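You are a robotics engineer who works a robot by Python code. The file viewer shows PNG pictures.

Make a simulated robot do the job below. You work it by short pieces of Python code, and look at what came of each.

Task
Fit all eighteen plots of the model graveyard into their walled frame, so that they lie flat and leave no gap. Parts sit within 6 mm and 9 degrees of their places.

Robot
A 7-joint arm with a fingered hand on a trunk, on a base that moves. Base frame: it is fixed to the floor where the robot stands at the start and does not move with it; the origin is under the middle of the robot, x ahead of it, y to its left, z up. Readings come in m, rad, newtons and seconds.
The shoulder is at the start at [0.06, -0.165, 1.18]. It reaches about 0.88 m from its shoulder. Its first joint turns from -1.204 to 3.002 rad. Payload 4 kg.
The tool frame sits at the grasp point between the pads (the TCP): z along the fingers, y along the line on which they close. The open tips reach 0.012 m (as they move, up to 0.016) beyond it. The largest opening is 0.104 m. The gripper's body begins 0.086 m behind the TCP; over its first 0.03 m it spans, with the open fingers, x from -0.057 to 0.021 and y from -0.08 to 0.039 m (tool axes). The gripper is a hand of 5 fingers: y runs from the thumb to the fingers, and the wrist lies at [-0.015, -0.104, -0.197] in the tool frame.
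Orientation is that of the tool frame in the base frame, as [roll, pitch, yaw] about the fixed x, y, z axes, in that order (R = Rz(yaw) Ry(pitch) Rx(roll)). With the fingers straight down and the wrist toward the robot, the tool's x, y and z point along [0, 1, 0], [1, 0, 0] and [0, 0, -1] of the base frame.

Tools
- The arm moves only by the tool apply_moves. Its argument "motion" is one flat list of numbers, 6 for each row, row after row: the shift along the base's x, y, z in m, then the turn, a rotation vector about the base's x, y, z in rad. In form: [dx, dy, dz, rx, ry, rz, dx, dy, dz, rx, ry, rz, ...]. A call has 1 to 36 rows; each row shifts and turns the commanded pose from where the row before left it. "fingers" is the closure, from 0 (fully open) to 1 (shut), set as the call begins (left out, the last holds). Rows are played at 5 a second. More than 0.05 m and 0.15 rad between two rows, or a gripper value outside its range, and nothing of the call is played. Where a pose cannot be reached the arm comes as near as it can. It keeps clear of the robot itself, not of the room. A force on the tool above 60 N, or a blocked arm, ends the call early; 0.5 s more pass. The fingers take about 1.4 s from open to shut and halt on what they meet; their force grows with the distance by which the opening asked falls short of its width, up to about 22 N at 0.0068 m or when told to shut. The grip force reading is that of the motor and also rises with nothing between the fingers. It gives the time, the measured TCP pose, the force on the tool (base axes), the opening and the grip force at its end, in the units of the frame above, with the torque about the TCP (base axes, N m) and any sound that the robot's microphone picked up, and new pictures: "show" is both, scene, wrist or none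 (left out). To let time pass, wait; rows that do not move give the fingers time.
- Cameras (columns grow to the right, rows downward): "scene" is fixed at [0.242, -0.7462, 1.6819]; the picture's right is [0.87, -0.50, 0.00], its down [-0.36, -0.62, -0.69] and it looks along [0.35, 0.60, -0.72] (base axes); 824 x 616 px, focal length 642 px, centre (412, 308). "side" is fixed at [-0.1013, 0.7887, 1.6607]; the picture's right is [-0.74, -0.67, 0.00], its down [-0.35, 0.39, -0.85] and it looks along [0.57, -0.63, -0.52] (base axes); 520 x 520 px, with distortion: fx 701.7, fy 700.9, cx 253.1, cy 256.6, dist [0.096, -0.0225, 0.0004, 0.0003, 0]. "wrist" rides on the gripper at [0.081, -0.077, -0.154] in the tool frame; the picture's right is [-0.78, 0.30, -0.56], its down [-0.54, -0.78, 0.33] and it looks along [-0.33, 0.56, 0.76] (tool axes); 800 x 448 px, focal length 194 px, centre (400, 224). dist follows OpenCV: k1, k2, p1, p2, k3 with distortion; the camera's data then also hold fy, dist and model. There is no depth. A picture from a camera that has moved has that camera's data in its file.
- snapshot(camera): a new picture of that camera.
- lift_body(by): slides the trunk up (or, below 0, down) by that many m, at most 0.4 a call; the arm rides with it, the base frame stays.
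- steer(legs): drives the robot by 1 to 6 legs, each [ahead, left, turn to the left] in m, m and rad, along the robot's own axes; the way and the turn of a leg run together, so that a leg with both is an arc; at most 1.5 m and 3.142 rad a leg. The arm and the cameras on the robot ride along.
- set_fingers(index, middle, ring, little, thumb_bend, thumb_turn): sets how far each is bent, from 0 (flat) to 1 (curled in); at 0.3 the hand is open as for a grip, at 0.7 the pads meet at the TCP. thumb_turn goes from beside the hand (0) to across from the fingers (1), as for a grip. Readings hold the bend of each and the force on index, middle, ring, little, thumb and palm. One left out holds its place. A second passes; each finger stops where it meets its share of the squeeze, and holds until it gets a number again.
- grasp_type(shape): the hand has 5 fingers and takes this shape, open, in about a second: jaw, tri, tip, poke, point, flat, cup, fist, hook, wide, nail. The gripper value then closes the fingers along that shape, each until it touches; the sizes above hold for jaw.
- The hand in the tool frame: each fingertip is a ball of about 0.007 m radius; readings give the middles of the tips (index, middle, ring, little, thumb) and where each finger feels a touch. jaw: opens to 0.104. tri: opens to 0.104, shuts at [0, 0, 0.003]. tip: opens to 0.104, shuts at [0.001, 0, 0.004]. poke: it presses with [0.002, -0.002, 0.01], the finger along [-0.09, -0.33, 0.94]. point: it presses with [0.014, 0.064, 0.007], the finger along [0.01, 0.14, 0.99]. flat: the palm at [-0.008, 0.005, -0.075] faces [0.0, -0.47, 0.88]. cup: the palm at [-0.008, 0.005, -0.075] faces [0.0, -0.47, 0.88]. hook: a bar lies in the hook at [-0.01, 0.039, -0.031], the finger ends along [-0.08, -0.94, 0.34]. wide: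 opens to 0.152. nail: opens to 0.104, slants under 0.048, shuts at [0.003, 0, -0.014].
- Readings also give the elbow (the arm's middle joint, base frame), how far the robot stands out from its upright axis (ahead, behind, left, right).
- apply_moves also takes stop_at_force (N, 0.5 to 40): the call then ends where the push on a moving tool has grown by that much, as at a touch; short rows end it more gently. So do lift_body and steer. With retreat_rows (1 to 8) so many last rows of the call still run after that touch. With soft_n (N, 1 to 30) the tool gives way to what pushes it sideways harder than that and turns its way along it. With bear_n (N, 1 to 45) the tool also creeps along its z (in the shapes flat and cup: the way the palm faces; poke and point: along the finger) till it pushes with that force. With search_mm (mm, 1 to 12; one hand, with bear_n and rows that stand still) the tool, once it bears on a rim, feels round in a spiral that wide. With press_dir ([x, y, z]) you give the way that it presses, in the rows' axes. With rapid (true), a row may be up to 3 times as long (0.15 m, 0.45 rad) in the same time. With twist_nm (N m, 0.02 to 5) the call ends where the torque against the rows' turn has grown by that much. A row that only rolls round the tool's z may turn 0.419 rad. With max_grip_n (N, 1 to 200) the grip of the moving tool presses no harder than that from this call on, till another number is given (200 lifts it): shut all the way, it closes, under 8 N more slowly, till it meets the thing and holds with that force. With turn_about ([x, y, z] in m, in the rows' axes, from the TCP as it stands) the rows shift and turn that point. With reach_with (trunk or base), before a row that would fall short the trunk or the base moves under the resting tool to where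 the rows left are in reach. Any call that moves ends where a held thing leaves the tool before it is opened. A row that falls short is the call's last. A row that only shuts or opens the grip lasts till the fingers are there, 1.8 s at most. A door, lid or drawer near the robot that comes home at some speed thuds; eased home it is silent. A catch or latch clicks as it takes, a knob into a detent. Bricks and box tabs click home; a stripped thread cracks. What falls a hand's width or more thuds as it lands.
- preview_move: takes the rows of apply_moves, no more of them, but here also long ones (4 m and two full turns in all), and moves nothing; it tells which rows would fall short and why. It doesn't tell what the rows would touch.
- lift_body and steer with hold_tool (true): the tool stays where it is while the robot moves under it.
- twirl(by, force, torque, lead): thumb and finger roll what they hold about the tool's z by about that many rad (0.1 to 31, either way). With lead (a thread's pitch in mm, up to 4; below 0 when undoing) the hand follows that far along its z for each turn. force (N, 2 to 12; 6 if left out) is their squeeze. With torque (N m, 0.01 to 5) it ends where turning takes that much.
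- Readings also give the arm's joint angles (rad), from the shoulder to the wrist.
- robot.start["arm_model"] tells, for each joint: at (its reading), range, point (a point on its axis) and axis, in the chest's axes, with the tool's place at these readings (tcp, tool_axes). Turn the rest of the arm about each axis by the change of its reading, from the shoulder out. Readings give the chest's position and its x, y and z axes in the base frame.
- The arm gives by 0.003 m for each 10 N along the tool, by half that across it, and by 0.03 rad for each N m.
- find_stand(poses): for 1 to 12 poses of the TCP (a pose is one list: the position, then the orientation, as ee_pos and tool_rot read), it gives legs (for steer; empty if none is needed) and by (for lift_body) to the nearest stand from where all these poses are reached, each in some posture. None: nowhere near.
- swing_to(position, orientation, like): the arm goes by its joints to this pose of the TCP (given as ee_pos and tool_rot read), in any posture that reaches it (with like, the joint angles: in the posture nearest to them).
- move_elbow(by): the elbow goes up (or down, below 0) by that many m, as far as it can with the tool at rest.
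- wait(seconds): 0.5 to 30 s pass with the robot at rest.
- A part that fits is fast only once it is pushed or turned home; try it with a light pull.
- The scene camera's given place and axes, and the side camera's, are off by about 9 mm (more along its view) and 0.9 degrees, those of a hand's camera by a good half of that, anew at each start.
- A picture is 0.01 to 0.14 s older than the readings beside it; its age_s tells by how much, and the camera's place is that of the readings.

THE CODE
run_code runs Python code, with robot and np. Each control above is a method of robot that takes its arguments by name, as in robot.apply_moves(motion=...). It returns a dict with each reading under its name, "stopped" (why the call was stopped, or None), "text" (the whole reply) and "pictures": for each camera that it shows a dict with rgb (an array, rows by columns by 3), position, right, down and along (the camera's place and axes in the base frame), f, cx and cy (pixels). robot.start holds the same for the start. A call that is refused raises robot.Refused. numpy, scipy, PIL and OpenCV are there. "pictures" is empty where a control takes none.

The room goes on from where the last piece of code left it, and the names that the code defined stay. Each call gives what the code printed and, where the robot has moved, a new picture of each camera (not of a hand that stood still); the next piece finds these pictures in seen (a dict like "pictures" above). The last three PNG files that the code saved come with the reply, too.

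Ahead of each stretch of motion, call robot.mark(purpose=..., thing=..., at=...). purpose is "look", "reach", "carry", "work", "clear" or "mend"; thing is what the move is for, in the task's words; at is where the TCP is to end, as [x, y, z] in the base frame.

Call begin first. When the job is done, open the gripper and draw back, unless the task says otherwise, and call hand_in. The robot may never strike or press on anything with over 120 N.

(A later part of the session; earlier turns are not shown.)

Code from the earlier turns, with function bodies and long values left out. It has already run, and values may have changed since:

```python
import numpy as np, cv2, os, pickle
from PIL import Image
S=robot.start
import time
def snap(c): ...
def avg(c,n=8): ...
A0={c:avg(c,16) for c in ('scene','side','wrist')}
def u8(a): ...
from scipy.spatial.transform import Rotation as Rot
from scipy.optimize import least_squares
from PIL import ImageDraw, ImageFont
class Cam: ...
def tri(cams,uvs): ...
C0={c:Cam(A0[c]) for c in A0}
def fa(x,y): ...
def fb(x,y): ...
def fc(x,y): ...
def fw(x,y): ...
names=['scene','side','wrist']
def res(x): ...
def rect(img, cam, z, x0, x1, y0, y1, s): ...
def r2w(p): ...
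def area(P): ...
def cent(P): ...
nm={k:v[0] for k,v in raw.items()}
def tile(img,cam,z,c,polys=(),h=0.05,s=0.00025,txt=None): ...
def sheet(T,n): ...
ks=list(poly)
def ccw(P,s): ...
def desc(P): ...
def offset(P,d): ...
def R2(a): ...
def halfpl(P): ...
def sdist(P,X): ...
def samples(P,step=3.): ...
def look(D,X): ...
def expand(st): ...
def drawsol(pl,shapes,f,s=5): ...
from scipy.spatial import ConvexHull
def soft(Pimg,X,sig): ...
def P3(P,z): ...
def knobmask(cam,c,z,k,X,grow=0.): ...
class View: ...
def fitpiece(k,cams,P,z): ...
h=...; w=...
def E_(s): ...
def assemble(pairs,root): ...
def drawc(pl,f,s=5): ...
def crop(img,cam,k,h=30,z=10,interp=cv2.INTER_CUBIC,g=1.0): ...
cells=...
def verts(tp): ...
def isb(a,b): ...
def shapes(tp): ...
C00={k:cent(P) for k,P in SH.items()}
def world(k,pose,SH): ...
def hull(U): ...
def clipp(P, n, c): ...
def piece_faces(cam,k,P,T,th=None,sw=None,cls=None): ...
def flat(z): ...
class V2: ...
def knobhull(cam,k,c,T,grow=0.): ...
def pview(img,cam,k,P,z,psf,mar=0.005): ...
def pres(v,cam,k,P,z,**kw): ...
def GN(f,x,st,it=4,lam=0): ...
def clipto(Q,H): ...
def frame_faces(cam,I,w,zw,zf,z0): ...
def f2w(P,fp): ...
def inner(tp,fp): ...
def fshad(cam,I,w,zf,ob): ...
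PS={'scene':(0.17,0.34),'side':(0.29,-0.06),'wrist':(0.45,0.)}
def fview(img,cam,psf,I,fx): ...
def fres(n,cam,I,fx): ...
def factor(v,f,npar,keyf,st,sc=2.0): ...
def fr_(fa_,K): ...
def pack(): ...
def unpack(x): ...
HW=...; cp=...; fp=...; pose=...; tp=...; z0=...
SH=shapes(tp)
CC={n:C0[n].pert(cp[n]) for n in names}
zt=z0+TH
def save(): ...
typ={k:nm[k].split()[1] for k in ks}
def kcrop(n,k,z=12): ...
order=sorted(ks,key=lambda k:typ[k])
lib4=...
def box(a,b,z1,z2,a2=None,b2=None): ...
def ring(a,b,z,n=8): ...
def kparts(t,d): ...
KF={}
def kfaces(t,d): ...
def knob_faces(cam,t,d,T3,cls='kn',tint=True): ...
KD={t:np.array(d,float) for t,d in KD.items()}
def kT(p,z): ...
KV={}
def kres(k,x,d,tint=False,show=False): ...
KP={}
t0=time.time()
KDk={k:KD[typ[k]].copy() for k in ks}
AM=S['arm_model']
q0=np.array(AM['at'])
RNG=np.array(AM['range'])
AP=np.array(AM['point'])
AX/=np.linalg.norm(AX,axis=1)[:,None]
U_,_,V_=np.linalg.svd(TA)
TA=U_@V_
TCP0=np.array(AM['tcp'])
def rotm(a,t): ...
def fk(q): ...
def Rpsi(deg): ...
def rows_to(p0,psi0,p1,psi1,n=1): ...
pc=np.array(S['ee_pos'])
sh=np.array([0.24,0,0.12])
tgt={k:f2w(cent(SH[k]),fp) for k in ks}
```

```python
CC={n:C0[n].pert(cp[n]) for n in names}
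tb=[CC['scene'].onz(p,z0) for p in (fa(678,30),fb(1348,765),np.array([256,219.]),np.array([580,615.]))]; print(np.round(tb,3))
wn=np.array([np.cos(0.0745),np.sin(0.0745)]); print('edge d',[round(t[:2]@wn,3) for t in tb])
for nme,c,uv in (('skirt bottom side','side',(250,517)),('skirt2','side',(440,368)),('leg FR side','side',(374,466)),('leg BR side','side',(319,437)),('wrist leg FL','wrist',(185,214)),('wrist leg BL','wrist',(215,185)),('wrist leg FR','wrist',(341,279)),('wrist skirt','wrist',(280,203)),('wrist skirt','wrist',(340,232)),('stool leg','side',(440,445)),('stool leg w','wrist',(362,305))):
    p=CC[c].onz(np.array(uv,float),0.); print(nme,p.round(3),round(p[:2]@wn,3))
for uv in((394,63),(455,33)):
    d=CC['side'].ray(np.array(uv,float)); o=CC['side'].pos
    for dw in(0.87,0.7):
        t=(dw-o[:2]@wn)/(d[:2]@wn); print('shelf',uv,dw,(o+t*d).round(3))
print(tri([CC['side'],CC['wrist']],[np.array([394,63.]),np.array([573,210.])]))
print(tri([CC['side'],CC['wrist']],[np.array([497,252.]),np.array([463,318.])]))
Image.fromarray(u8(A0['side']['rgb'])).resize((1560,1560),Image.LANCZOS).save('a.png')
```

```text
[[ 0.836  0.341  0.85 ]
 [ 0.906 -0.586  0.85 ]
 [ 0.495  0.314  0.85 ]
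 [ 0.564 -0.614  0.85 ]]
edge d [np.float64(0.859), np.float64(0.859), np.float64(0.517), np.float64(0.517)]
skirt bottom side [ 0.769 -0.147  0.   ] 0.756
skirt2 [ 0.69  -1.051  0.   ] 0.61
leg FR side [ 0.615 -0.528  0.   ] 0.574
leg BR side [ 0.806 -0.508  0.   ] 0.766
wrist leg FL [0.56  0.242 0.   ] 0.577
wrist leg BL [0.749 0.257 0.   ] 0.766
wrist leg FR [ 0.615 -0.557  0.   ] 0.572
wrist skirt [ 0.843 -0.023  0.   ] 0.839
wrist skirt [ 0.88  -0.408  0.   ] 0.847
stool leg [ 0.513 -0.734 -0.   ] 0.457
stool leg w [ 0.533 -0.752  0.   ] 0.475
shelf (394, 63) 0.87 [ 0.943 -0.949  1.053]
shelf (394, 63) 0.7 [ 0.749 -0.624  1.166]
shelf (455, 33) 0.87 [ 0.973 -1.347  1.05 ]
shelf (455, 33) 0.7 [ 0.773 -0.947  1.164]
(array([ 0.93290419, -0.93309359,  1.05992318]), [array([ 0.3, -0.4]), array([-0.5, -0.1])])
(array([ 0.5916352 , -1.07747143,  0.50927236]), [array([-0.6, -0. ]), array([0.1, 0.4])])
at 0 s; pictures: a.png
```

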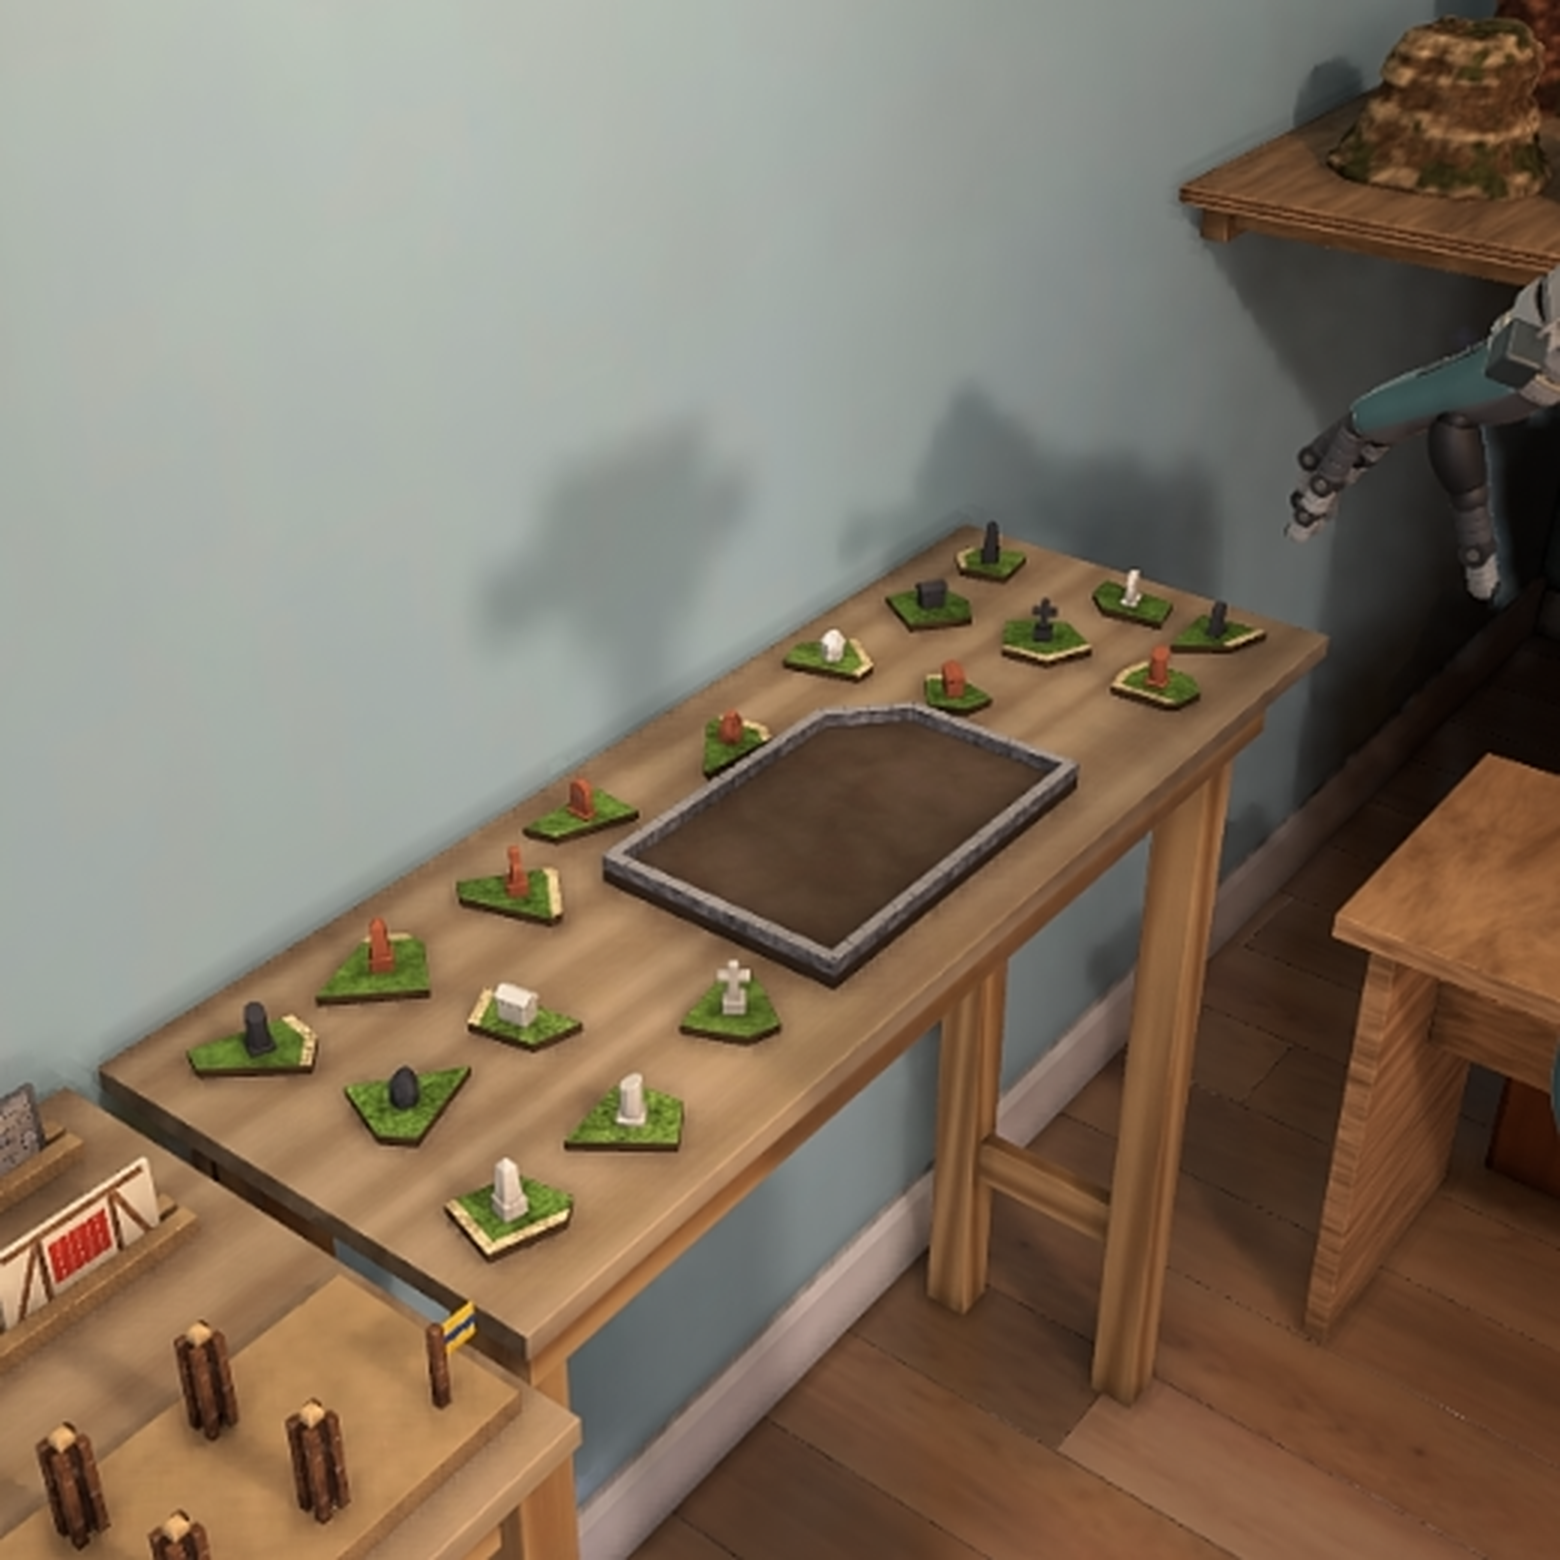

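```python
kax={k:(0 if k in 'AOQCHGJK' else 90) for k in ks}   # long axis in the plot's own frame
fdeg=np.degrees(fp[2])
turn={k:(fdeg-np.degrees(pose[k][2])+180)%360-180 for k in ks}
plan0={'A':(33,),'B':(47,),'C':(-36,),'D':(1,),'E':(27,),'F':(-60,-45),'G':(-29,61),'H':(29,),'I':(70,100),'J':(103,13),'K':(48,138),'L':(-58,32),'M':(-70,20),'N':(-6,-96),'O':(-10,),'P':(137,47),'Q':(10,),'R':(-77,13)}
def prev(k,ps,sh):
    a=np.r_[pose[k][:2],0.875]-sh; b=np.r_[tgt[k],0.885]-sh; up=np.array([0,0,0.06])
    m=rows_to(pc,0,a+up,ps)+rows_to(a+up,ps,a,ps)+rows_to(a,ps,a+up,ps)+rows_to(a+up,ps,b+up,ps+turn[k])+rows_to(b+up,0,b,0)
    r=robot.preview_move(motion=m); return r['text'].split('\n')[0] if 'every row is in reach' not in r else ''
t0=time.time()
for sh in([0.28,0.0,0.0],[0.30,0.0,0.07]):
    print(sh)
    for k,v in plan0.items():
        for ps in v:
            t=prev(k,ps,np.array(sh))
            if t: print('  ',k,ps,t[:200])
    print(time.time()-t0)
```

```text
[0.28, 0.0, 0.0]
   H 29 would fall short: row 4 (row 4: joint 4 at its end (1 is at the shoulder); short by 0.009 m and 0.017 rad; another posture of the arm reaches the last pose; with reach_with the robot looks for a place
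   I 70 would fall short: row 4, 5 (row 4: joint 4, 7 at its end (1 is at the shoulder); short by 0.017 m and 0.087 rad; another posture of the arm reaches the last pose; with reach_with the robot looks for a
   I 100 would fall short: row 4, 5 (row 4: joint 4 at its end (1 is at the shoulder); short by 0.179 m and 1.065 rad; the last pose is in reach with the trunk moved by 0.1 m; with reach_with the robot looks f
   J 13 would fall short: row 4, 5 (row 4: joint 4 at its end (1 is at the shoulder); short by 0.194 m and 0.07 rad; another posture of the arm reaches the last pose; with reach_with the robot looks for a pla
   K 48 would fall short: row 5 (row 5: joint 3, 7 at its end (1 is at the shoulder); short by 0.023 m and 0.017 rad; another posture of the arm reaches the last pose; with reach_with the robot looks for a pl
   K 138 would fall short: row 4 (row 4: joint 4 at its end (1 is at the shoulder); short by 0.022 m and 0.192 rad; another posture of the arm reaches the last pose; with reach_with the robot looks for a place
   L -58 would fall short: row 4, 5 (row 4: joint 4 at its end (1 is at the shoulder); short by 0.184 m and 0.489 rad; another posture of the arm reaches the last pose; with reach_with the robot looks for a pl
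   N -6 would fall short: row 1, 2, 3, 4 (row 1: joint 4 at its end (1 is at the shoulder); short by 0.518 m and 0.105 rad; another posture of the arm reaches the last pose; with reach_with the robot looks fo
   N -96 would fall short: row 1, 2, 3, 4, 5 (row 1: joint 4 at its end (1 is at the shoulder); short by 0.535 m and 1.431 rad; another posture of the arm reaches the last pose; with reach_with the robot looks
   O -10 would fall short: row 1, 2, 3, 4, 5 (row 1: joint 4 at its end (1 is at the shoulder); short by 0.434 m and 0.14 rad; another posture of the arm reaches the last pose; with reach_with the robot looks 
   P 137 would fall short: row 4, 5 (row 4: joint 4 at its end (1 is at the shoulder); short by 0.123 m and 1.03 rad; the last pose is in reach with the trunk moved by 0.1 m; with reach_with the robot looks fo
   P 47 would fall short: row 1, 2, 3, 4, 5 (row 1: joint 4 at its end (1 is at the shoulder); short by 0.303 m and 0.576 rad; another posture of the arm reaches the last pose; with reach_with the robot looks
   Q 10 would fall short: row 4, 5 (row 4: joint 4 at its end (1 is at the shoulder); short by 0.099 m and 0.052 rad; the last pose is in reach with the trunk moved by 0.05 m; with reach_with the robot looks 
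   R -77 would fall short: row 4 (row 4: joint 4 at its end (1 is at the shoulder); short by 0.295 m and 1.745 rad; another posture of the arm reaches the last pose; with reach_with the robot looks for a place
10.543641090393066
[0.3, 0.0, 0.07]
   G -29 would fall short: row 4 (row 4: joint 6, 7 at its end (1 is at the shoulder); short by 0.004 m and 0.017 rad; another posture of the arm reaches the last pose; with reach_with the robot looks for a pl
   H 29 would fall short: row 4 (row 4: joint 4 at its end (1 is at the shoulder); short by 0.004 m and 0.0 rad; another posture of the arm reaches the last pose; with reach_with the robot looks for a place f
   I 70 would fall short: row 4, 5 (row 4: joint 4, 6, 7 at its end (1 is at the shoulder); short by 0.038 m and 0.227 rad; another posture of the arm reaches the last pose; with reach_with the robot looks fo
   I 100 would fall short: row 4, 5 (row 4: joint 4 at its end (1 is at the shoulder); short by 0.17 m and 1.012 rad; the last pose is in reach with the trunk moved by 0.05 m; with reach_with the robot looks f
   J 13 would fall short: row 1, 2, 3, 4, 5 (row 1: joint 4 at its end (1 is at the shoulder); short by 0.385 m and 0.157 rad; another posture of the arm reaches the last pose; with reach_with the robot looks
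   K 48 would fall short: row 4, 5 (row 4: joint 6, 7 at its end (1 is at the shoulder); short by 0.025 m and 0.209 rad; another posture of the arm reaches the last pose; with reach_with the robot looks for a
   K 138 would fall short: row 4 (row 4: joint 4 at its end (1 is at the shoulder); short by 0.016 m and 0.14 rad; another posture of the arm reaches the last pose; with reach_with the robot looks for a place 
   L -58 would fall short: row 4, 5 (row 4: joint 4 at its end (1 is at the shoulder); short by 0.18 m and 0.471 rad; another posture of the arm reaches the last pose; with reach_with the robot looks for a pla
   N -6 would fall short: row 1, 2, 3, 4 (row 1: joint 4 at its end (1 is at the shoulder); short by 0.55 m and 0.105 rad; another posture of the arm reaches the last pose; with reach_with the robot looks for
   N -96 would fall short: row 1, 2, 3, 4, 5 (row 1: joint 4 at its end (1 is at the shoulder); short by 0.563 m and 1.449 rad; another posture of the arm reaches the last pose; with reach_with the robot looks
   O -10 would fall short: row 1, 2, 3, 4, 5 (row 1: joint 4 at its end (1 is at the shoulder); short by 0.466 m and 0.157 rad; another posture of the arm reaches the last pose; with reach_with the robot looks
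   P 137 would fall short: row 4, 5 (row 4: joint 4 at its end (1 is at the shoulder); short by 0.118 m and 0.977 rad; the last pose is in reach with the trunk moved by 0.05 m; with reach_with the robot looks 
   P 47 would fall short: row 1, 2, 3, 4, 5 (row 1: joint 4 at its end (1 is at the shoulder); short by 0.344 m and 0.611 rad; another posture of the arm reaches the last pose; with reach_with the robot looks
   Q 10 would fall short: row 4, 5 (row 4: joint 4 at its end (1 is at the shoulder); short by 0.091 m and 0.07 rad; another posture of the arm reaches the last pose; with reach_with the robot looks for a pla
   R -77 would fall short: row 4 (row 4: joint 4 at its end (1 is at the shoulder); short by 0.248 m and 1.449 rad; another posture of the arm reaches the last pose; with reach_with the robot looks for a place
21.320675373077393
at 0 s; pictures: scene, wrist, side
```

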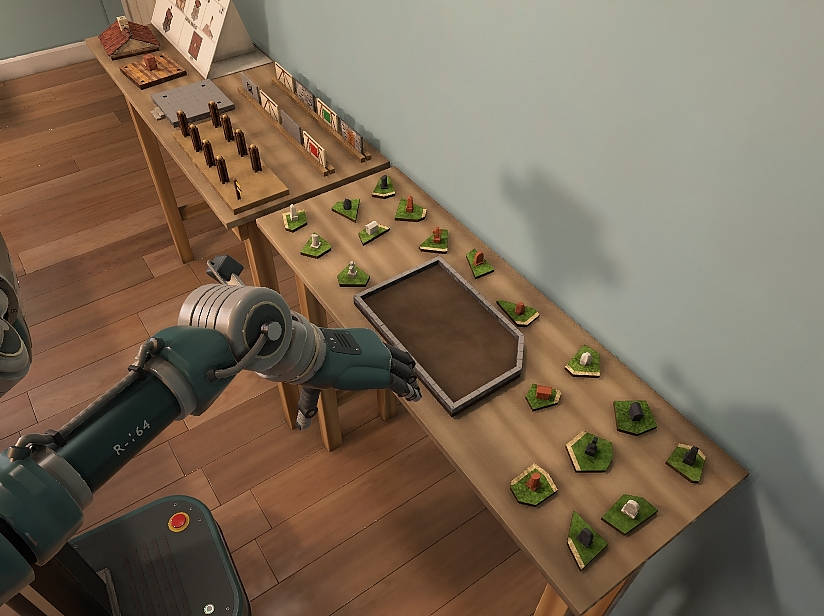

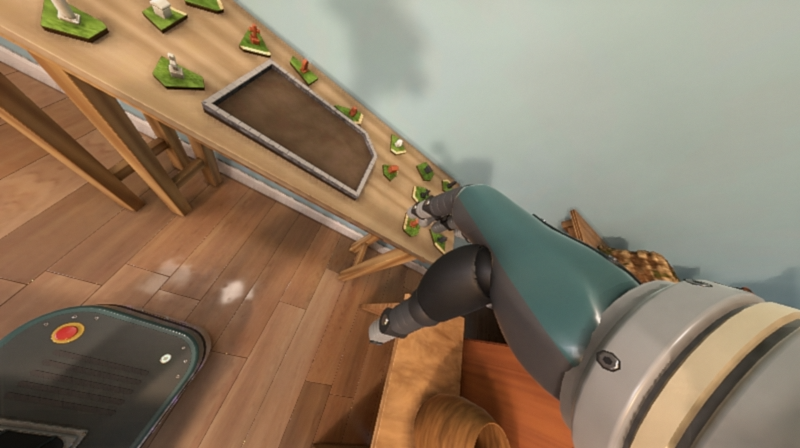

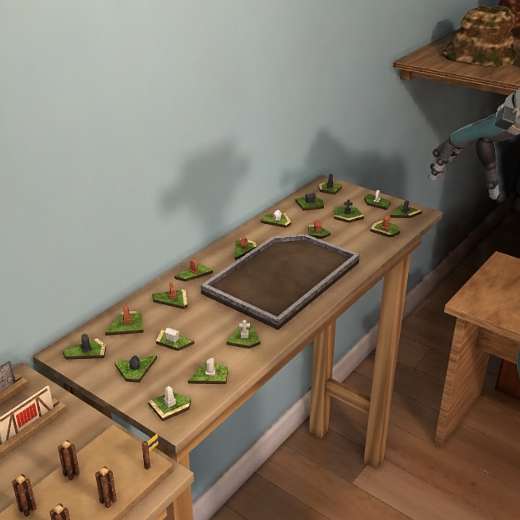

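```python
robot.mark(purpose='reach',thing='plots of the model graveyard',at=[0.407,-0.327,1.076])
r=robot.grasp_type(shape='tip'); print(r['text'])
B1={c:avg(c,3) for c in names}
Image.fromarray(u8(B1['scene']['rgb'][240:460,180:450])).resize((1350,1100),Image.LANCZOS).save('a.png')
Image.fromarray(u8(B1['side']['rgb'][80:220,400:520])).resize((960,1120),Image.LANCZOS).save('b.png')
```

```text
time: 0.9
ee_pos: [0.4072, -0.3274, 1.0767]
tool_rot: [-3.138, -0.004, 1.571]
contact_force: [0.3, 0.2, 0.8]
moment: [-0.01, 0.01, -0.02]
width: 0.1028
grip_force: 0.1
shape: tip
bend: [0.31, 0.9, 0.92, 0.92, 0.3, 0.97]
finger forces: [0.1, 0.0, 0.0, 0.0, 0.0, 0.0]
fingertips: [[0.0009, 0.0582, 0.0036], [-0.0087, -0.0046, -0.0424], [-0.0245, -0.0082, -0.0504], [-0.0374, -0.0075, -0.0558], [0.0005, -0.0584, 0.0019]]
joint angles: [0.508, 1.972, -0.365, 2.279, 1.567, -0.934, 0.663]
elbow: [0.0167, -0.4804, 1.3014]
trunk travel left (down, up): [-0.675, 0.235]
robot x, y, heading: [0.0007, 0.001, -0.002]
stands out: [0.473, 0.24, 0.24, 0.563]
chest position: [0.0014, -0.004, 1.1788]
chest axes: [[1.0, 0.0, -0.0008], [0.0, 1.0, 0.0036], [0.0008, -0.0036, 1.0]]
at 1 s; pictures: scene, wrist, side, a.png, b.png
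```

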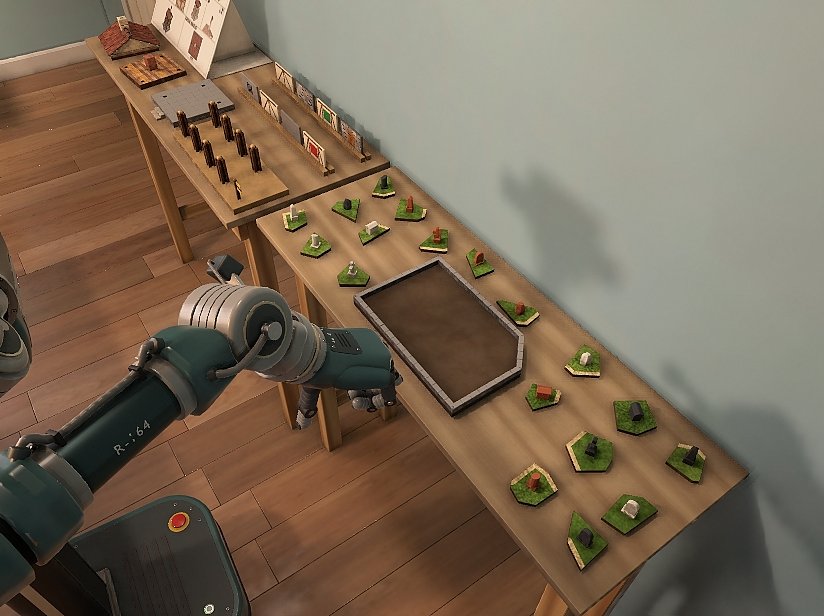

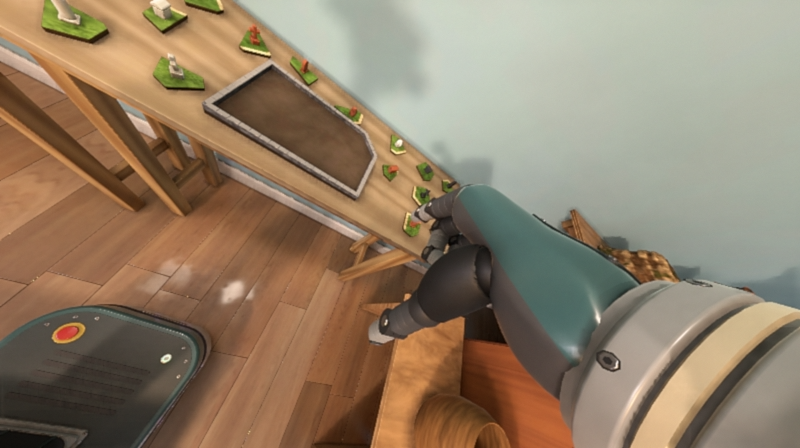

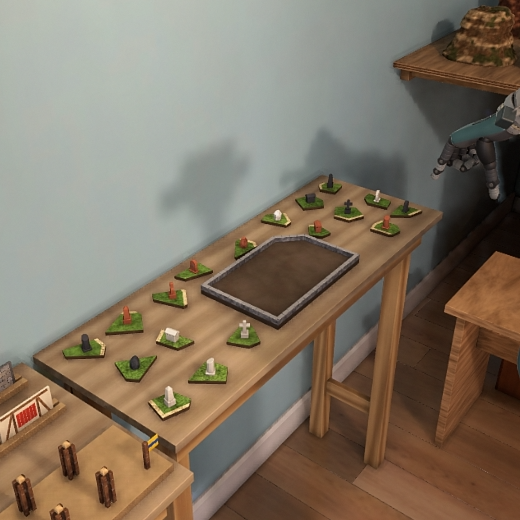

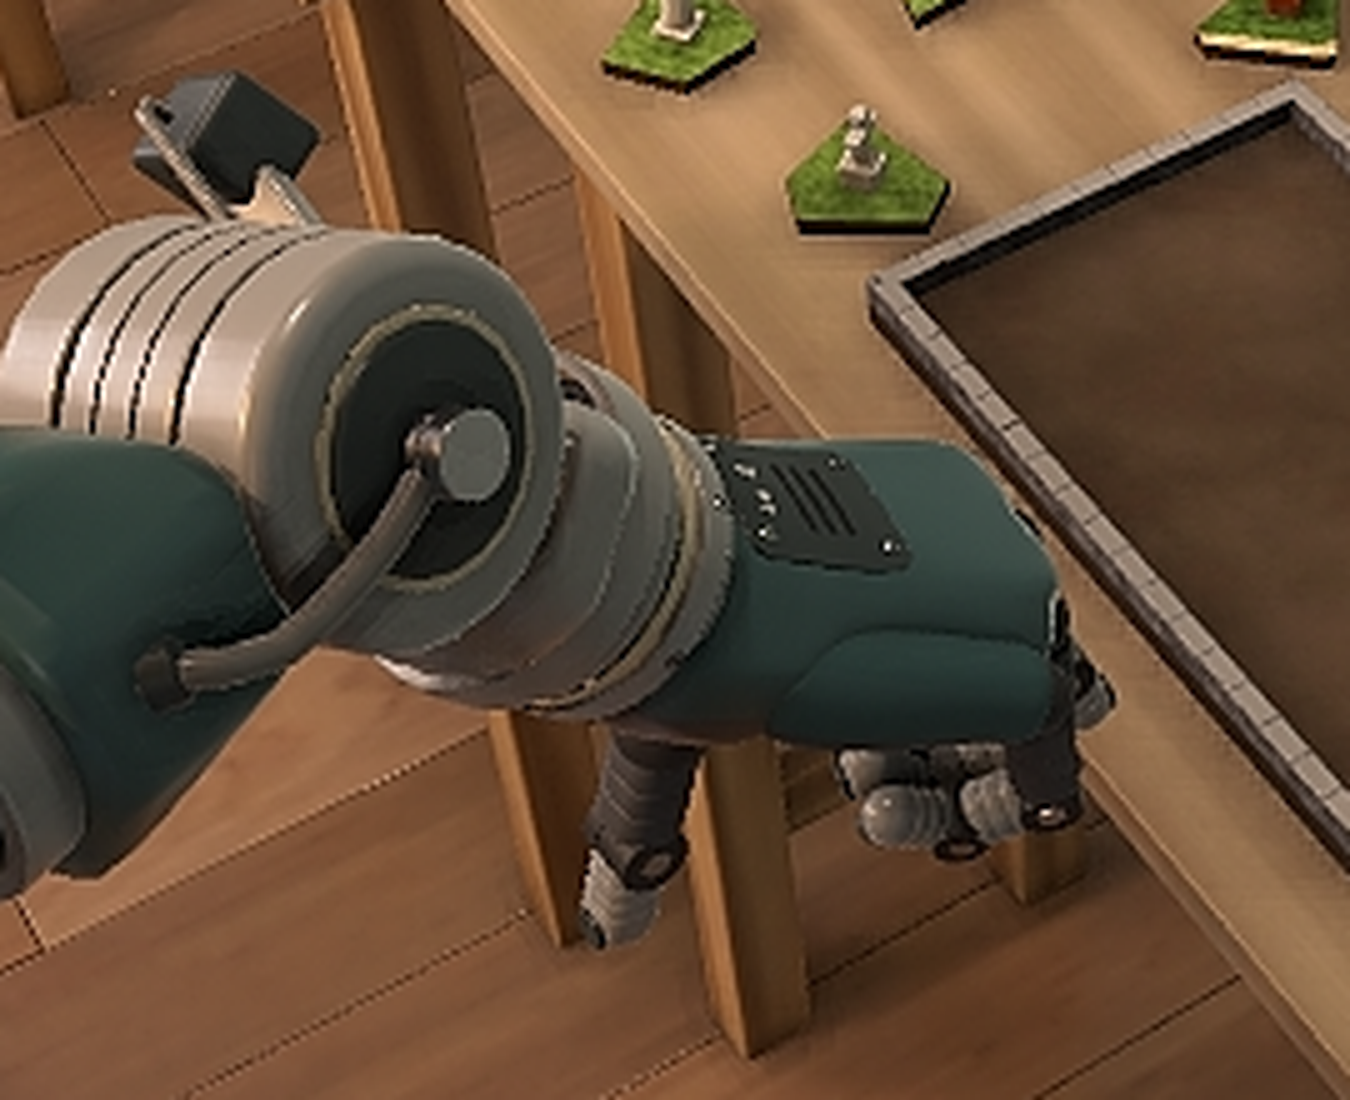

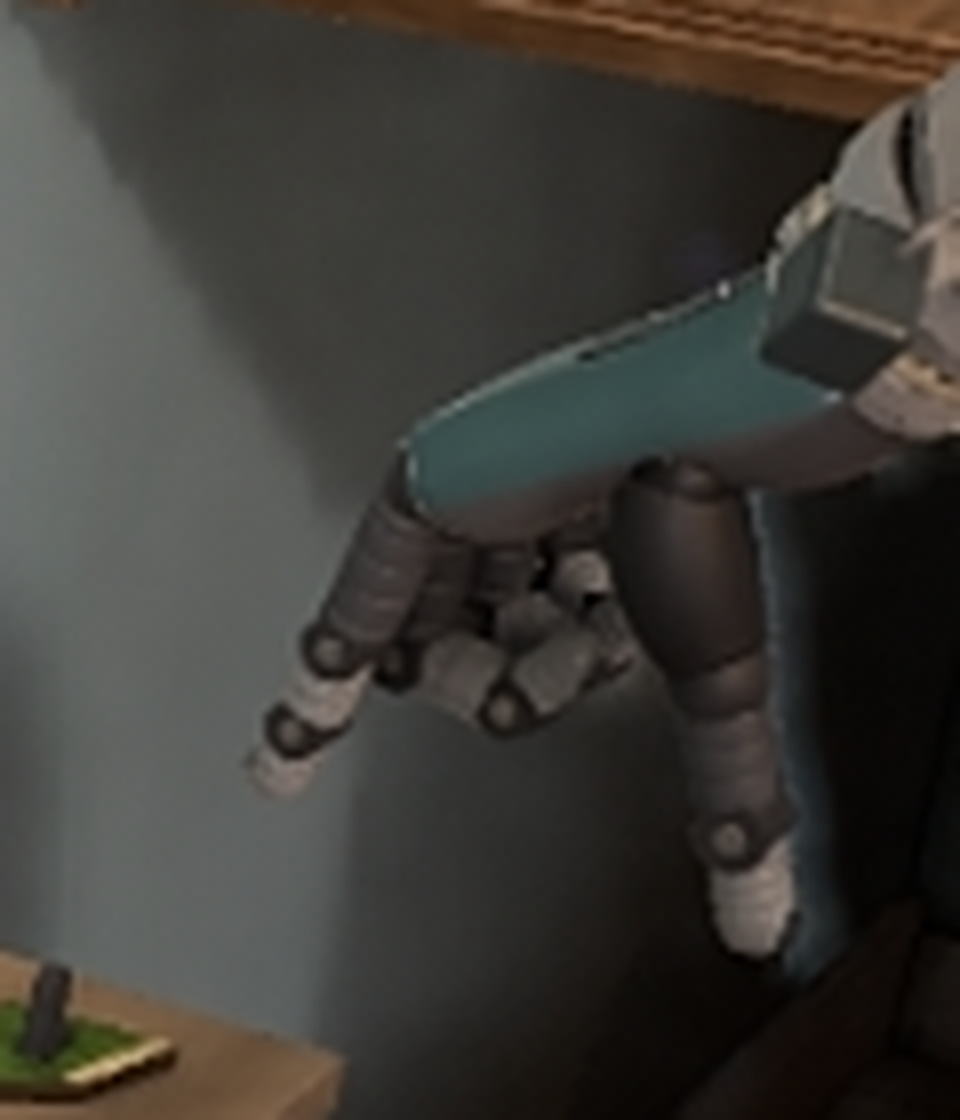

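```python
def TR(r): return np.array(r['ee_pos']),Rot.from_euler('xyz',r['tool_rot']).as_matrix()
p_,R_=TR(r)
def totool(c,uv,x):
    o=R_.T@(c.pos-p_); d=R_.T@c.ray(np.array(uv,float)); return (o+d*(x-o[0])/d[0])
fs=lambda x,y:(400+x/8-.5,80+y/8-.5)
for nme,uv,x in(('itip',(278,770),0.001),('iDIP',(290,730),0.009),('iPIP',(330,650),0.012),('iMCP',(410,480),0.012),('mPIP',(395,665),-0.002),('mDIP',(505,712),-0.002),('mtip',(600,655),-0.009),('ttip',(750,925),0.0005),('tIP',(730,838),0.009),('tMCP',(722,690),0.003),('tbase',(680,500),0.005)):
    print(nme,(totool(CC['side'],fs(*uv),x)*1e3).round(0))
SHO=AP[1]; WR=np.array([-0.015,-0.104,-0.197])
def ik(p,Rm,q,it=40):
    for i in range(it):
        t,Rc,pts,axs=fk(q); e=np.r_[p-t,0.3*Rot.from_matrix(Rm@Rc.T).as_rotvec()]
        J=np.vstack([np.cross(axs,t-pts).T,0.3*axs.T]); Ji=J.T@np.linalg.inv(J@J.T+1e-4*np.eye(6))
        mid=RNG.mean(1); hw=(RNG[:,1]-RNG[:,0])/2; g=-((q-mid)/hw)**5*0.3
        dq=Ji@e+(np.eye(7)-Ji@J)@g*(i<it-8); dq*=min(1,0.4/np.abs(dq).max()); q=np.clip(q+dq,RNG[:,0],RNG[:,1])
    return q,np.linalg.norm(e)
def dist(p,ps,st): return np.linalg.norm(p+Rpsi(ps)@WR-(SHO+[st[0],st[1]-0.004,1.1788+st[2]]))
for st in([0.22,0.0,0.05],[0.25,0.0,0.1],[0.22,0.1,0.05],[0.22,-0.1,0.05]):
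    print(st)
    print('  '.join(f"{k}{ps}:{dist(np.r_[pose[k][:2],.875],ps,st):.2f}/{dist(np.r_[tgt[k],.91],ps+turn[k],st):.2f}" for k,v in plan0.items() for ps in v))
```

```text
itip [ 1. 51. -4.]
iDIP [  9.  45. -18.]
iPIP [ 12.  37. -42.]
iMCP [ 12.  25. -87.]
mPIP [ -2.  28. -36.]
mDIP [ -2.  -0. -33.]
mtip [ -9. -17. -49.]
ttip [  0. -66.  -2.]
tIP [  9. -61. -25.]
tMCP [  3. -50. -55.]
tbase [  5. -34. -96.]
[0.22, 0.0, 0.05]
A33:0.58/0.37  B47:0.53/0.46  C-36:0.52/0.38  D1:0.47/0.48  E27:0.47/0.39  F-60:0.51/0.39  F-45:0.50/0.41  G-29:0.53/0.47  G61:0.65/0.36  H29:0.66/0.32  I70:0.51/0.32  I100:0.55/0.27  J103:0.52/0.47  J13:0.44/0.33  K48:0.49/0.43  K138:0.60/0.32  L-58:0.46/0.31  L32:0.53/0.41  M-70:0.50/0.48  M20:0.57/0.57  N-6:0.49/0.44  N-96:0.63/0.31  O-10:0.41/0.34  P137:0.46/0.28  P47:0.33/0.33  Q10:0.43/0.31  R-77:0.45/0.37  R13:0.51/0.46
[0.25, 0.0, 0.1]
A33:0.57/0.36  B47:0.53/0.45  C-36:0.51/0.37  D1:0.47/0.47  E27:0.46/0.38  F-60:0.50/0.38  F-45:0.49/0.40  G-29:0.52/0.46  G61:0.64/0.36  H29:0.65/0.32  I70:0.51/0.32  I100:0.55/0.28  J103:0.51/0.46  J13:0.44/0.33  K48:0.49/0.42  K138:0.59/0.32  L-58:0.45/0.31  L32:0.53/0.40  M-70:0.50/0.46  M20:0.57/0.55  N-6:0.50/0.43  N-96:0.63/0.31  O-10:0.42/0.34  P137:0.45/0.28  P47:0.33/0.33  Q10:0.43/0.31  R-77:0.45/0.36  R13:0.52/0.45
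[0.22, 0.1, 0.05]
A33:0.52/0.38  B47:0.49/0.45  C-36:0.47/0.41  D1:0.46/0.48  E27:0.49/0.40  F-60:0.54/0.41  F-45:0.53/0.42  G-29:0.58/0.44  G61:0.71/0.37  H29:0.73/0.36  I70:0.45/0.30  I100:0.50/0.27  J103:0.48/0.52  J13:0.39/0.38  K48:0.55/0.40  K138:0.65/0.31  L-58:0.51/0.29  L32:0.60/0.42  M-70:0.56/0.48  M20:0.65/0.55  N-6:0.41/0.46  N-96:0.54/0.33  O-10:0.34/0.40  P137:0.43/0.32  P47:0.30/0.33  Q10:0.51/0.33  R-77:0.52/0.37  R13:0.60/0.44
[0.22, -0.1, 0.05]
A33:0.65/0.38  B47:0.59/0.49  C-36:0.58/0.38  D1:0.51/0.50  E27:0.47/0.40  F-60:0.51/0.40  F-45:0.49/0.43  G-29:0.49/0.51  G61:0.60/0.39  H29:0.60/0.31  I70:0.58/0.36  I100:0.61/0.31  J103:0.57/0.44  J13:0.51/0.31  K48:0.45/0.48  K138:0.57/0.35  L-58:0.42/0.36  L32:0.47/0.43  M-70:0.45/0.49  M20:0.50/0.60  N-6:0.58/0.44  N-96:0.71/0.33  O-10:0.50/0.30  P137:0.50/0.27  P47:0.38/0.37  Q10:0.36/0.32  R-77:0.39/0.39  R13:0.43/0.51
at 1 s; pictures: none, as the robot has not moved
```

```python
from scipy.optimize import linprog
def chain(pts,rs,n=4):
    o=[]
    for a,b,ra,rb in zip(pts,pts[1:],rs,rs[1:]):
        for t in np.linspace(0,1,n): o.append(np.r_[np.array(a)*(1-t)+np.array(b)*t,ra*(1-t)+rb*t])
    return o
def handm(w):  # mm, tool frame; w opening
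    h=w/2+7
    o=chain([(0.5,-h,3),(1,-h*0.8-9,-18),(2,-h*0.45-19,-48),(5,-27,-89)],[7.5,9,10,14])
    o+=chain([(1,h,3.7),(2,h*0.72+11,-11),(4,h*0.35+25,-34),(8,32,-80)],[7,8,9,10])
    o+=chain([(-9,-5,-42),(-9,7,-24),(-10,33,-28),(-11,32,-80)],[7,8,9,10])
    o+=chain([(-24.5,-8,-50),(-25,3,-31),(-27,29,-32),(-30,28,-80)],[7,8,9,10])
    o+=chain([(-37,-7,-56),(-40,2,-42),(-44,22,-44),(-48,22,-82)],[7,8,9,10])
    o+=[np.array(v,float) for v in((88,-82,-163,26),(-15,-104,-197,62),(-15,-65,-145,42),(-40,0,-95,20),(5,0,-95,20),(-40,25,-85,18),(5,25,-85,18))]
    return np.array(o)
def kpts(k):
    out=[]
    for Pp in kparts(typ[k],KDk[k]+(np.array([0,0,0,3]) if typ[k]=='column' else 0)):
        h=ConvexHull(Pp)
        for s in h.simplices:
            for a in np.linspace(0,1,5):
                for b in np.linspace(0,1-a,max(1,int(round((1-a)*4))+1)): out.append(a*Pp[s[0]]+b*Pp[s[1]]+(1-a-b)*Pp[s[2]])
    Q=np.unique(np.round(out),axis=0); Q[:,:2]=Q[:,:2]@R2(np.radians(kax[k])).T; return Q
for k in 'EFI': kax[k]=float(np.degrees(KP[k][2]/10-pose[k][2])%180)
KPT={k:kpts(k) for k in ks}; CEN={k:cent(SH[k]) for k in ks}
def clear_(Hm,psi,c,h,q,cq):  # frame coords mm
    Pw=Hm[:,:3]@Rpsi(psi).T+np.r_[c,h+3.5]; Q=KPT[q]+np.r_[cq,0]
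    return (np.linalg.norm(Pw[:,None]-Q[None],axis=2)-Hm[:,3:4]).min()
def wallclear(p,psi,w=30):
    Hm=handm(w); Pw=Hm[:,:3]@Rpsi(psi).T*1e-3+p; return (0.861-Pw[:,:2]@wn-Hm[:,3]*1e-3).min()*1e3
stand=[0.21,-0.04,0.08]
OPT={}
for k in ks:
    t=typ[k]; o=[]
    for pf in range(-105,140,15):   # heading in the frame
        rel=(pf-kax[k])%180
        if t=='boulder': w,h,pen=18,9.5,0
        elif t=='column': w,h,pen=12.3,18,0
        elif rel not in(0,90): continue
        elif t=='obelisk': w,h,pen=9.7,22,0
        elif t=='tomb': w,h,pen=(12.7,11,0) if rel==90 else (20,11,0.5)
        elif t=='cross': w,h,pen=(6.2,27,0) if rel==90 else (19,27,4)
        elif t=='headstone': w,h,pen=(6.4,17,0) if rel==90 else (17.5,12,1)
        ps=pf+fdeg; pk=ps-turn[k]
        if not -100<pk<140: continue
        pp=np.r_[pose[k][:2],zt+h*1e-3+.0035]; wc=wallclear(pp,pk,w+12); d1=dist(pp,pk,stand); d2=dist(np.r_[tgt[k],0.9],ps,stand)
        if wc<4 or d1>0.64: continue
        Hm=handm(w+8); cl={q:clear_(Hm,pf,CEN[k],h,q,CEN[q]) for q in ks if q!=k and np.linalg.norm(CEN[q]-CEN[k])<90}
        o.append(dict(pf=pf,pick=pk,w=w,h=h,pen=pen+(abs(pk-15)+abs(ps-15))/150+max(0,0.31-d2)*60+max(0,d1-0.6)*40+max(0,12-wc)*.2,cl=cl,wc=wc,d=(d1,d2)))
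    OPT[k]=o
    print(k,t,' | '.join(f"{x['pick']:.0f}>{x['pf']} wall{x['wc']:.0f} "+','.join(f'{q}{c:.0f}' for q,c in x['cl'].items() if c<7) for x in o))
nb={k:[] for k in ks}
for k,c in cells.items():
    for i in range(len(c)):
        a,b=c[i],c[(i+1)%len(c)]; o=[q for q in ks if q!=k and a in cells[q] and b in cells[q]]; nb[k].append(o[0] if o else None)
import functools
@functools.lru_cache(None)
def freedom(k,placed):
    N,c=halfpl(SH[k]); A=[];b=[]
    for n,q in zip(N,nb[k]):
        if q is None or q in placed: A.append(np.r_[n,1]); b.append(0.65 if q is None else 1.45)
    for a in np.arange(0,6.28,0.5236): A.append([np.cos(a),np.sin(a),0]); b.append(3.)
    o=linprog([0,0,-1],A,b,bounds=[(None,None)]*2+[(None,4)]); return o.x[2],o.x[:2]
def cost(od,det=False):
    tot=0; out=[]
    for i,k in enumerate(od):
        pl=set(od[:i]); f=freedom(k,frozenset(q for q in nb[k] if q in pl))[0]
        cs_=[(x['pen']+max(0,6-min([c for q,c in x['cl'].items() if q in pl]+[99]))**2*0.25,j) for j,x in enumerate(OPT[k])]; c,j=min(cs_)
        tot+=c+max(0,2.6-f)**2*2.5; out.append((k,j,f,min([(c,q) for q,c in OPT[k][j]['cl'].items() if q in pl]+[(99,'')])))
    return out if det else tot
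rng=np.random.default_rng(0); bests=[]
for rep in range(3):
    od=list('DMGBEARLKNQOJHFCPI'); c=cost(od)
    for it in range(6000):
        o2=od.copy(); x=o2.pop(rng.integers(18)); o2.insert(rng.integers(18),x); c2=cost(o2)
        if c2<c-np.log(rng.random())*2*(1-it/6000)**2: od,c=o2,c2
    bests.append((c,od)); print(round(c,1),''.join(od))
for k,j,f,cl in cost(min(bests)[1],True): x=OPT[k][j]; print(k,typ[k],round(x['pick']),x['pf'],'free',round(f,1),'clear',round(cl[0]),cl[1],np.round(x['d'],2))
```

```text
A column 11>-60 wall23  | 26>-45 wall14  | 41>-30 wall8  | 56>-15 wall6  | 71>0 wall6 
B obelisk 49>-90 wall7 
C cross -34>90 wall40 
D headstone -0>90 wall9 M-0
E boulder -18>-105 wall30 A1 | -3>-90 wall30 A-0 | 12>-75 wall25 A3 | 27>-60 wall17  | 42>-45 wall11  | 57>-30 wall8  | 72>-15 wall9  | 87>0 wall9 
F boulder -42>120 wall18  | -27>135 wall15 
G tomb -28>-90 wall29 
H obelisk 
I boulder 42>-105 wall111 C4 | 57>-90 wall108 C4,P3 | 72>-75 wall108 P4 | 87>-60 wall110 P3 | 102>-45 wall83 P3 | 117>-30 wall57 P2
J tomb -76>-90 wall72 H3 | 14>0 wall122  | 104>90 wall78 H0
K tomb 49>-90 wall96 N4 | 139>0 wall14 
L cross -58>0 wall106  | 32>90 wall113 
M headstone -71>90 wall106 D-1
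N obelisk -8>90 wall240 
O column -94>-45 wall161  | -79>-30 wall182  | -64>-15 wall208  | -49>0 wall238  | -34>15 wall245  | -19>30 wall242  | -4>45 wall242  | 11>60 wall238  | 26>75 wall229 P6 | 41>90 wall223  | 56>105 wall220  | 71>120 wall221  | 86>135 wall223 
P cross 43>-90 wall206  | 133>0 wall131 
Q column -90>-105 wall156  | -75>-90 wall179  | -60>-75 wall206  | -45>-60 wall237  | -30>-45 wall235  | -15>-30 wall233  | -0>-15 wall233  | 15>0 wall227  | 30>15 wall219  | 45>30 wall214  | 60>45 wall212  | 75>60 wall213  | 90>75 wall208  | 105>90 wall181  | 120>105 wall157  | 135>120 wall136 
R headstone -81>90 wall169 
Traceback (most recent call last):
  File "code26", line 74, in <module>
    od=list('DMGBEARLKNQOJHFCPI'); c=cost(od)
                                     ~~~~^^^^
  File "code26", line 69, in cost
    cs_=[(x['pen']+max(0,6-min([c for q,c in x['cl'].items() if q in pl]+[99]))**2*0.25,j) for j,x in enumerate(OPT[k])]; c,j=min(cs_)
                                                                                                                              ~~~^^^^^
ValueError: min() iterable argument is empty
at 1 s; pictures: none, as the robot has not moved
```

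```python
stand=[0.23,-0.06,0.05]
def mkopts(stand,extra=8):
  OPT={}
  for k in ks:
    t=typ[k]; o=[]
    for pf in range(-105,140,15):
        rel=(pf-kax[k])%180
        if t=='boulder': w,h,pen=18,9.5,0
        elif t=='column': w,h,pen=12.3,18,0
        elif rel not in(0,90): continue
        elif t=='obelisk': w,h,pen=9.7,22,0
        elif t=='tomb': w,h,pen=(12.7,11,0) if rel==90 else (20,11,0.5)
        elif t=='cross': w,h,pen=(6.2,27,0) if rel==90 else (19,27,4)
        elif t=='headstone': w,h,pen=(6.4,17,0) if rel==90 else (17.5,13,1)
        ps=pf+fdeg; pk=ps-turn[k]
        if not -100<pk<140: continue
        pp=np.r_[pose[k][:2],zt+h*1e-3+.0035]; wc=wallclear(pp,pk,w+12); d1=dist(pp,pk,stand); d2=dist(np.r_[tgt[k],0.9],ps,stand)
        if wc<2 or d1>0.66: continue
        Hm=handm(w+extra); cl={q:clear_(Hm,pf,CEN[k],h,q,CEN[q]) for q in ks if q!=k and np.linalg.norm(CEN[q]-CEN[k])<90}
        o.append(dict(pf=pf,pick=pk,w=w,h=h,pen=pen+(abs(pk-15)+abs(ps-15))/150+max(0,0.31-d2)*60+max(0,d1-0.6)*40+max(0,12-wc)*.2,cl=cl,wc=wc,d=(d1,d2)))
    OPT[k]=o
  return OPT
OPT=mkopts(stand,6); print({k:len(o) for k,o in OPT.items()})
bests=[]
for rep in range(3):
    od=list('DMGBEARLKNQOJHFCPI'); c=cost(od)
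    for it in range(6000):
        o2=od.copy(); x=o2.pop(rng.integers(18)); o2.insert(rng.integers(18),x); c2=cost(o2)
        if c2<c-np.log(rng.random())*2*(1-it/6000)**2: od,c=o2,c2
    bests.append((c,od)); print(round(c,1),''.join(od))
for k,j,f,cl in cost(min(bests)[1],True): x=OPT[k][j]; print(k,typ[k],round(x['pick']),x['pf'],'free',round(f,1),'clear',round(cl[0]),cl[1],np.round(x['d'],2),round(x['wc']))
```

```text
{'A': 7, 'B': 1, 'C': 1, 'D': 1, 'E': 8, 'F': 2, 'G': 2, 'H': 1, 'I': 7, 'J': 3, 'K': 2, 'L': 2, 'M': 1, 'N': 1, 'O': 13, 'P': 2, 'Q': 16, 'R': 1}
47.8 EDMRJLGFCOKNIBPAHQ
48.8 ODMRGLFCKJIPENBAQH
47.8 DMRLFCGKEJNOIPBAHQ
D headstone 0 90 free 2.8 clear 99  [0.48 0.48] 9
M headstone -71 90 free 3.4 clear 0 D [0.46 0.47] 106
R headstone -81 90 free 2.8 clear 99  [0.41 0.37] 169
L cross -58 0 free 1.8 clear 30 R [0.42 0.34] 106
F boulder -42 120 free 2.0 clear 9 R [0.48 0.42] 18
C cross -34 90 free 3.1 clear 19 F [0.54 0.37] 40
G tomb -28 -90 free 3.3 clear 14 M [0.5  0.48] 29
K tomb 49 -90 free 1.4 clear 14 L [0.46 0.45] 96
E boulder 27 -60 free 2.8 clear 99  [0.46 0.39] 17
J tomb 14 0 free 2.9 clear 18 E [0.48 0.31] 122
N obelisk -8 90 free 2.1 clear 16 K [0.54 0.43] 240
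O column -4 45 free 1.7 clear 25 J [0.45 0.32] 242
I boulder 72 -75 free 2.4 clear 9 C [0.54 0.34] 108
P cross 133 0 free 2.6 clear 28 O [0.46 0.26] 131
B obelisk 49 -90 free 2.2 clear 28 G [0.55 0.47] 7
A column 26 -45 free 2.2 clear 17 E [0.61 0.37] 14
H obelisk 29 0 free 1.4 clear 18 P [0.61 0.3 ] 6
Q column 30 15 free 1.4 clear 20 A [0.41 0.31] 219
at 1 s; pictures: none, as the robot has not moved
```

```python
for od in ('JEDMRLFCGKNOIPBAHQ','JOEDMGRLKFCNIPBAHQ','JEOGDMRLKFCNBAHPIQ'):
    print(od,round(cost(list(od)),1),[(k,round(f,1),round(cl[0])) for k,j,f,cl in cost(list(od),True)])
od=list('JEDMRLFCGKNOIPBAHQ'); CH={k:OPT[k][j] for k,j,f,cl in cost(od,True)}
pc=np.array(r['ee_pos'])
def prev2(k,x,sh):
    a=np.r_[pose[k][:2],zt+x['h']*1e-3+.0035]-sh; b=np.r_[tgt[k],zt+0.0105+x['h']*1e-3+.0035]-sh; up=np.array([0,0,0.06]); ps=x['pick']; mid=np.array([0.68,-0.13,0.95])-sh
    m=rows_to(pc,0,mid,20)+rows_to(mid,20,a+up,ps)+rows_to(a+up,ps,a,ps)+rows_to(a,ps,a+up,ps)+rows_to(a+up,ps,b+up*.8,ps+turn[k])+rows_to(b+up*.8,0,b,0)
    r=robot.preview_move(motion=m); t=r['text'].split('\n')[0]
    return '' if 'every row is in reach' in r else t[17:t.find('rad')+3].replace(' (1 is at the shoulder)','')
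for sh in([0.20,-0.06,0.04],[0.20,-0.06,0.12],[0.23,-0.06,0.16],[0.17,-0.06,0.0]):
    print(sh)
    for k in od:
        t=prev2(k,CH[k],np.array(sh))
        if t: print('  ',k,round(CH[k]['pick']),t)
```

```text
JEDMRLFCGKNOIPBAHQ 50.7 [('J', np.float64(3.7), 99), ('E', np.float64(1.5), 25), ('D', np.float64(2.8), 99), ('M', np.float64(3.4), 0), ('R', np.float64(2.8), 99), ('L', np.float64(1.8), 30), ('F', np.float64(2.0), 9), ('C', np.float64(3.1), 19), ('G', np.float64(3.3), 14), ('K', np.float64(1.4), 14), ('N', np.float64(2.1), 16), ('O', np.float64(1.7), 25), ('I', np.float64(2.4), 9), ('P', np.float64(2.6), 28), ('B', np.float64(2.2), 28), ('A', np.float64(2.2), 17), ('H', np.float64(1.4), 18), ('Q', np.float64(1.4), 20)]
JOEDMGRLKFCNIPBAHQ 53.9 [('J', np.float64(3.7), 99), ('O', np.float64(1.7), 25), ('E', np.float64(1.5), 25), ('D', np.float64(2.8), 99), ('M', np.float64(3.4), 0), ('G', np.float64(3.3), 14), ('R', np.float64(2.8), 99), ('L', np.float64(1.8), 30), ('K', np.float64(2.5), 14), ('F', np.float64(1.1), 9), ('C', np.float64(1.9), 19), ('N', np.float64(2.1), 16), ('I', np.float64(2.4), 9), ('P', np.float64(2.6), 28), ('B', np.float64(2.2), 28), ('A', np.float64(2.2), 17), ('H', np.float64(1.4), 18), ('Q', np.float64(1.4), 20)]
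JEOGDMRLKFCNBAHPIQ 63.1 [('J', np.float64(3.7), 99), ('E', np.float64(1.5), 25), ('O', np.float64(1.7), 25), ('G', np.float64(3.7), 99), ('D', np.float64(2.8), 52), ('M', np.float64(1.7), 0), ('R', np.float64(2.8), 99), ('L', np.float64(1.8), 30), ('K', np.float64(2.5), 14), ('F', np.float64(1.1), 9), ('C', np.float64(1.9), 19), ('N', np.float64(2.1), 16), ('B', np.float64(2.2), 28), ('A', np.float64(2.2), 17), ('H', np.float64(1.7), 23), ('P', np.float64(1.5), 16), ('I', np.float64(1.2), 5), ('Q', np.float64(1.4), 20)]
[0.2, -0.06, 0.04]
   N -8  row 2, 3, 4 (row 2: joint 2 at its end; short by 0.028 m and 0.035 rad
[0.2, -0.06, 0.12]
   N -8  row 2, 3, 4 (row 2: joint 2 at its end; short by 0.02 m and 0.017 rad
   A 26  row 3, 4 (row 3: joint 2 at its end; short by 0.053 m and 0.0 rad
[0.23, -0.06, 0.16]
   N -8  row 2, 3, 4 (row 2: joint 2 at its end; short by 0.023 m and 0.035 rad
   A 26  row 3, 4 (row 3: joint 2 at its end; short by 0.036 m and 0.0 rad
[0.17, -0.06, 0.0]
   N -8  row 2, 3, 4 (row 2: joint 2 at its end; short by 0.024 m and 0.035 rad
   A 26  row 3, 4 (row 3: joint 2 at its end; short by 0.048 m and 0.0 rad
at 1 s; pictures: scene, wrist, side
```

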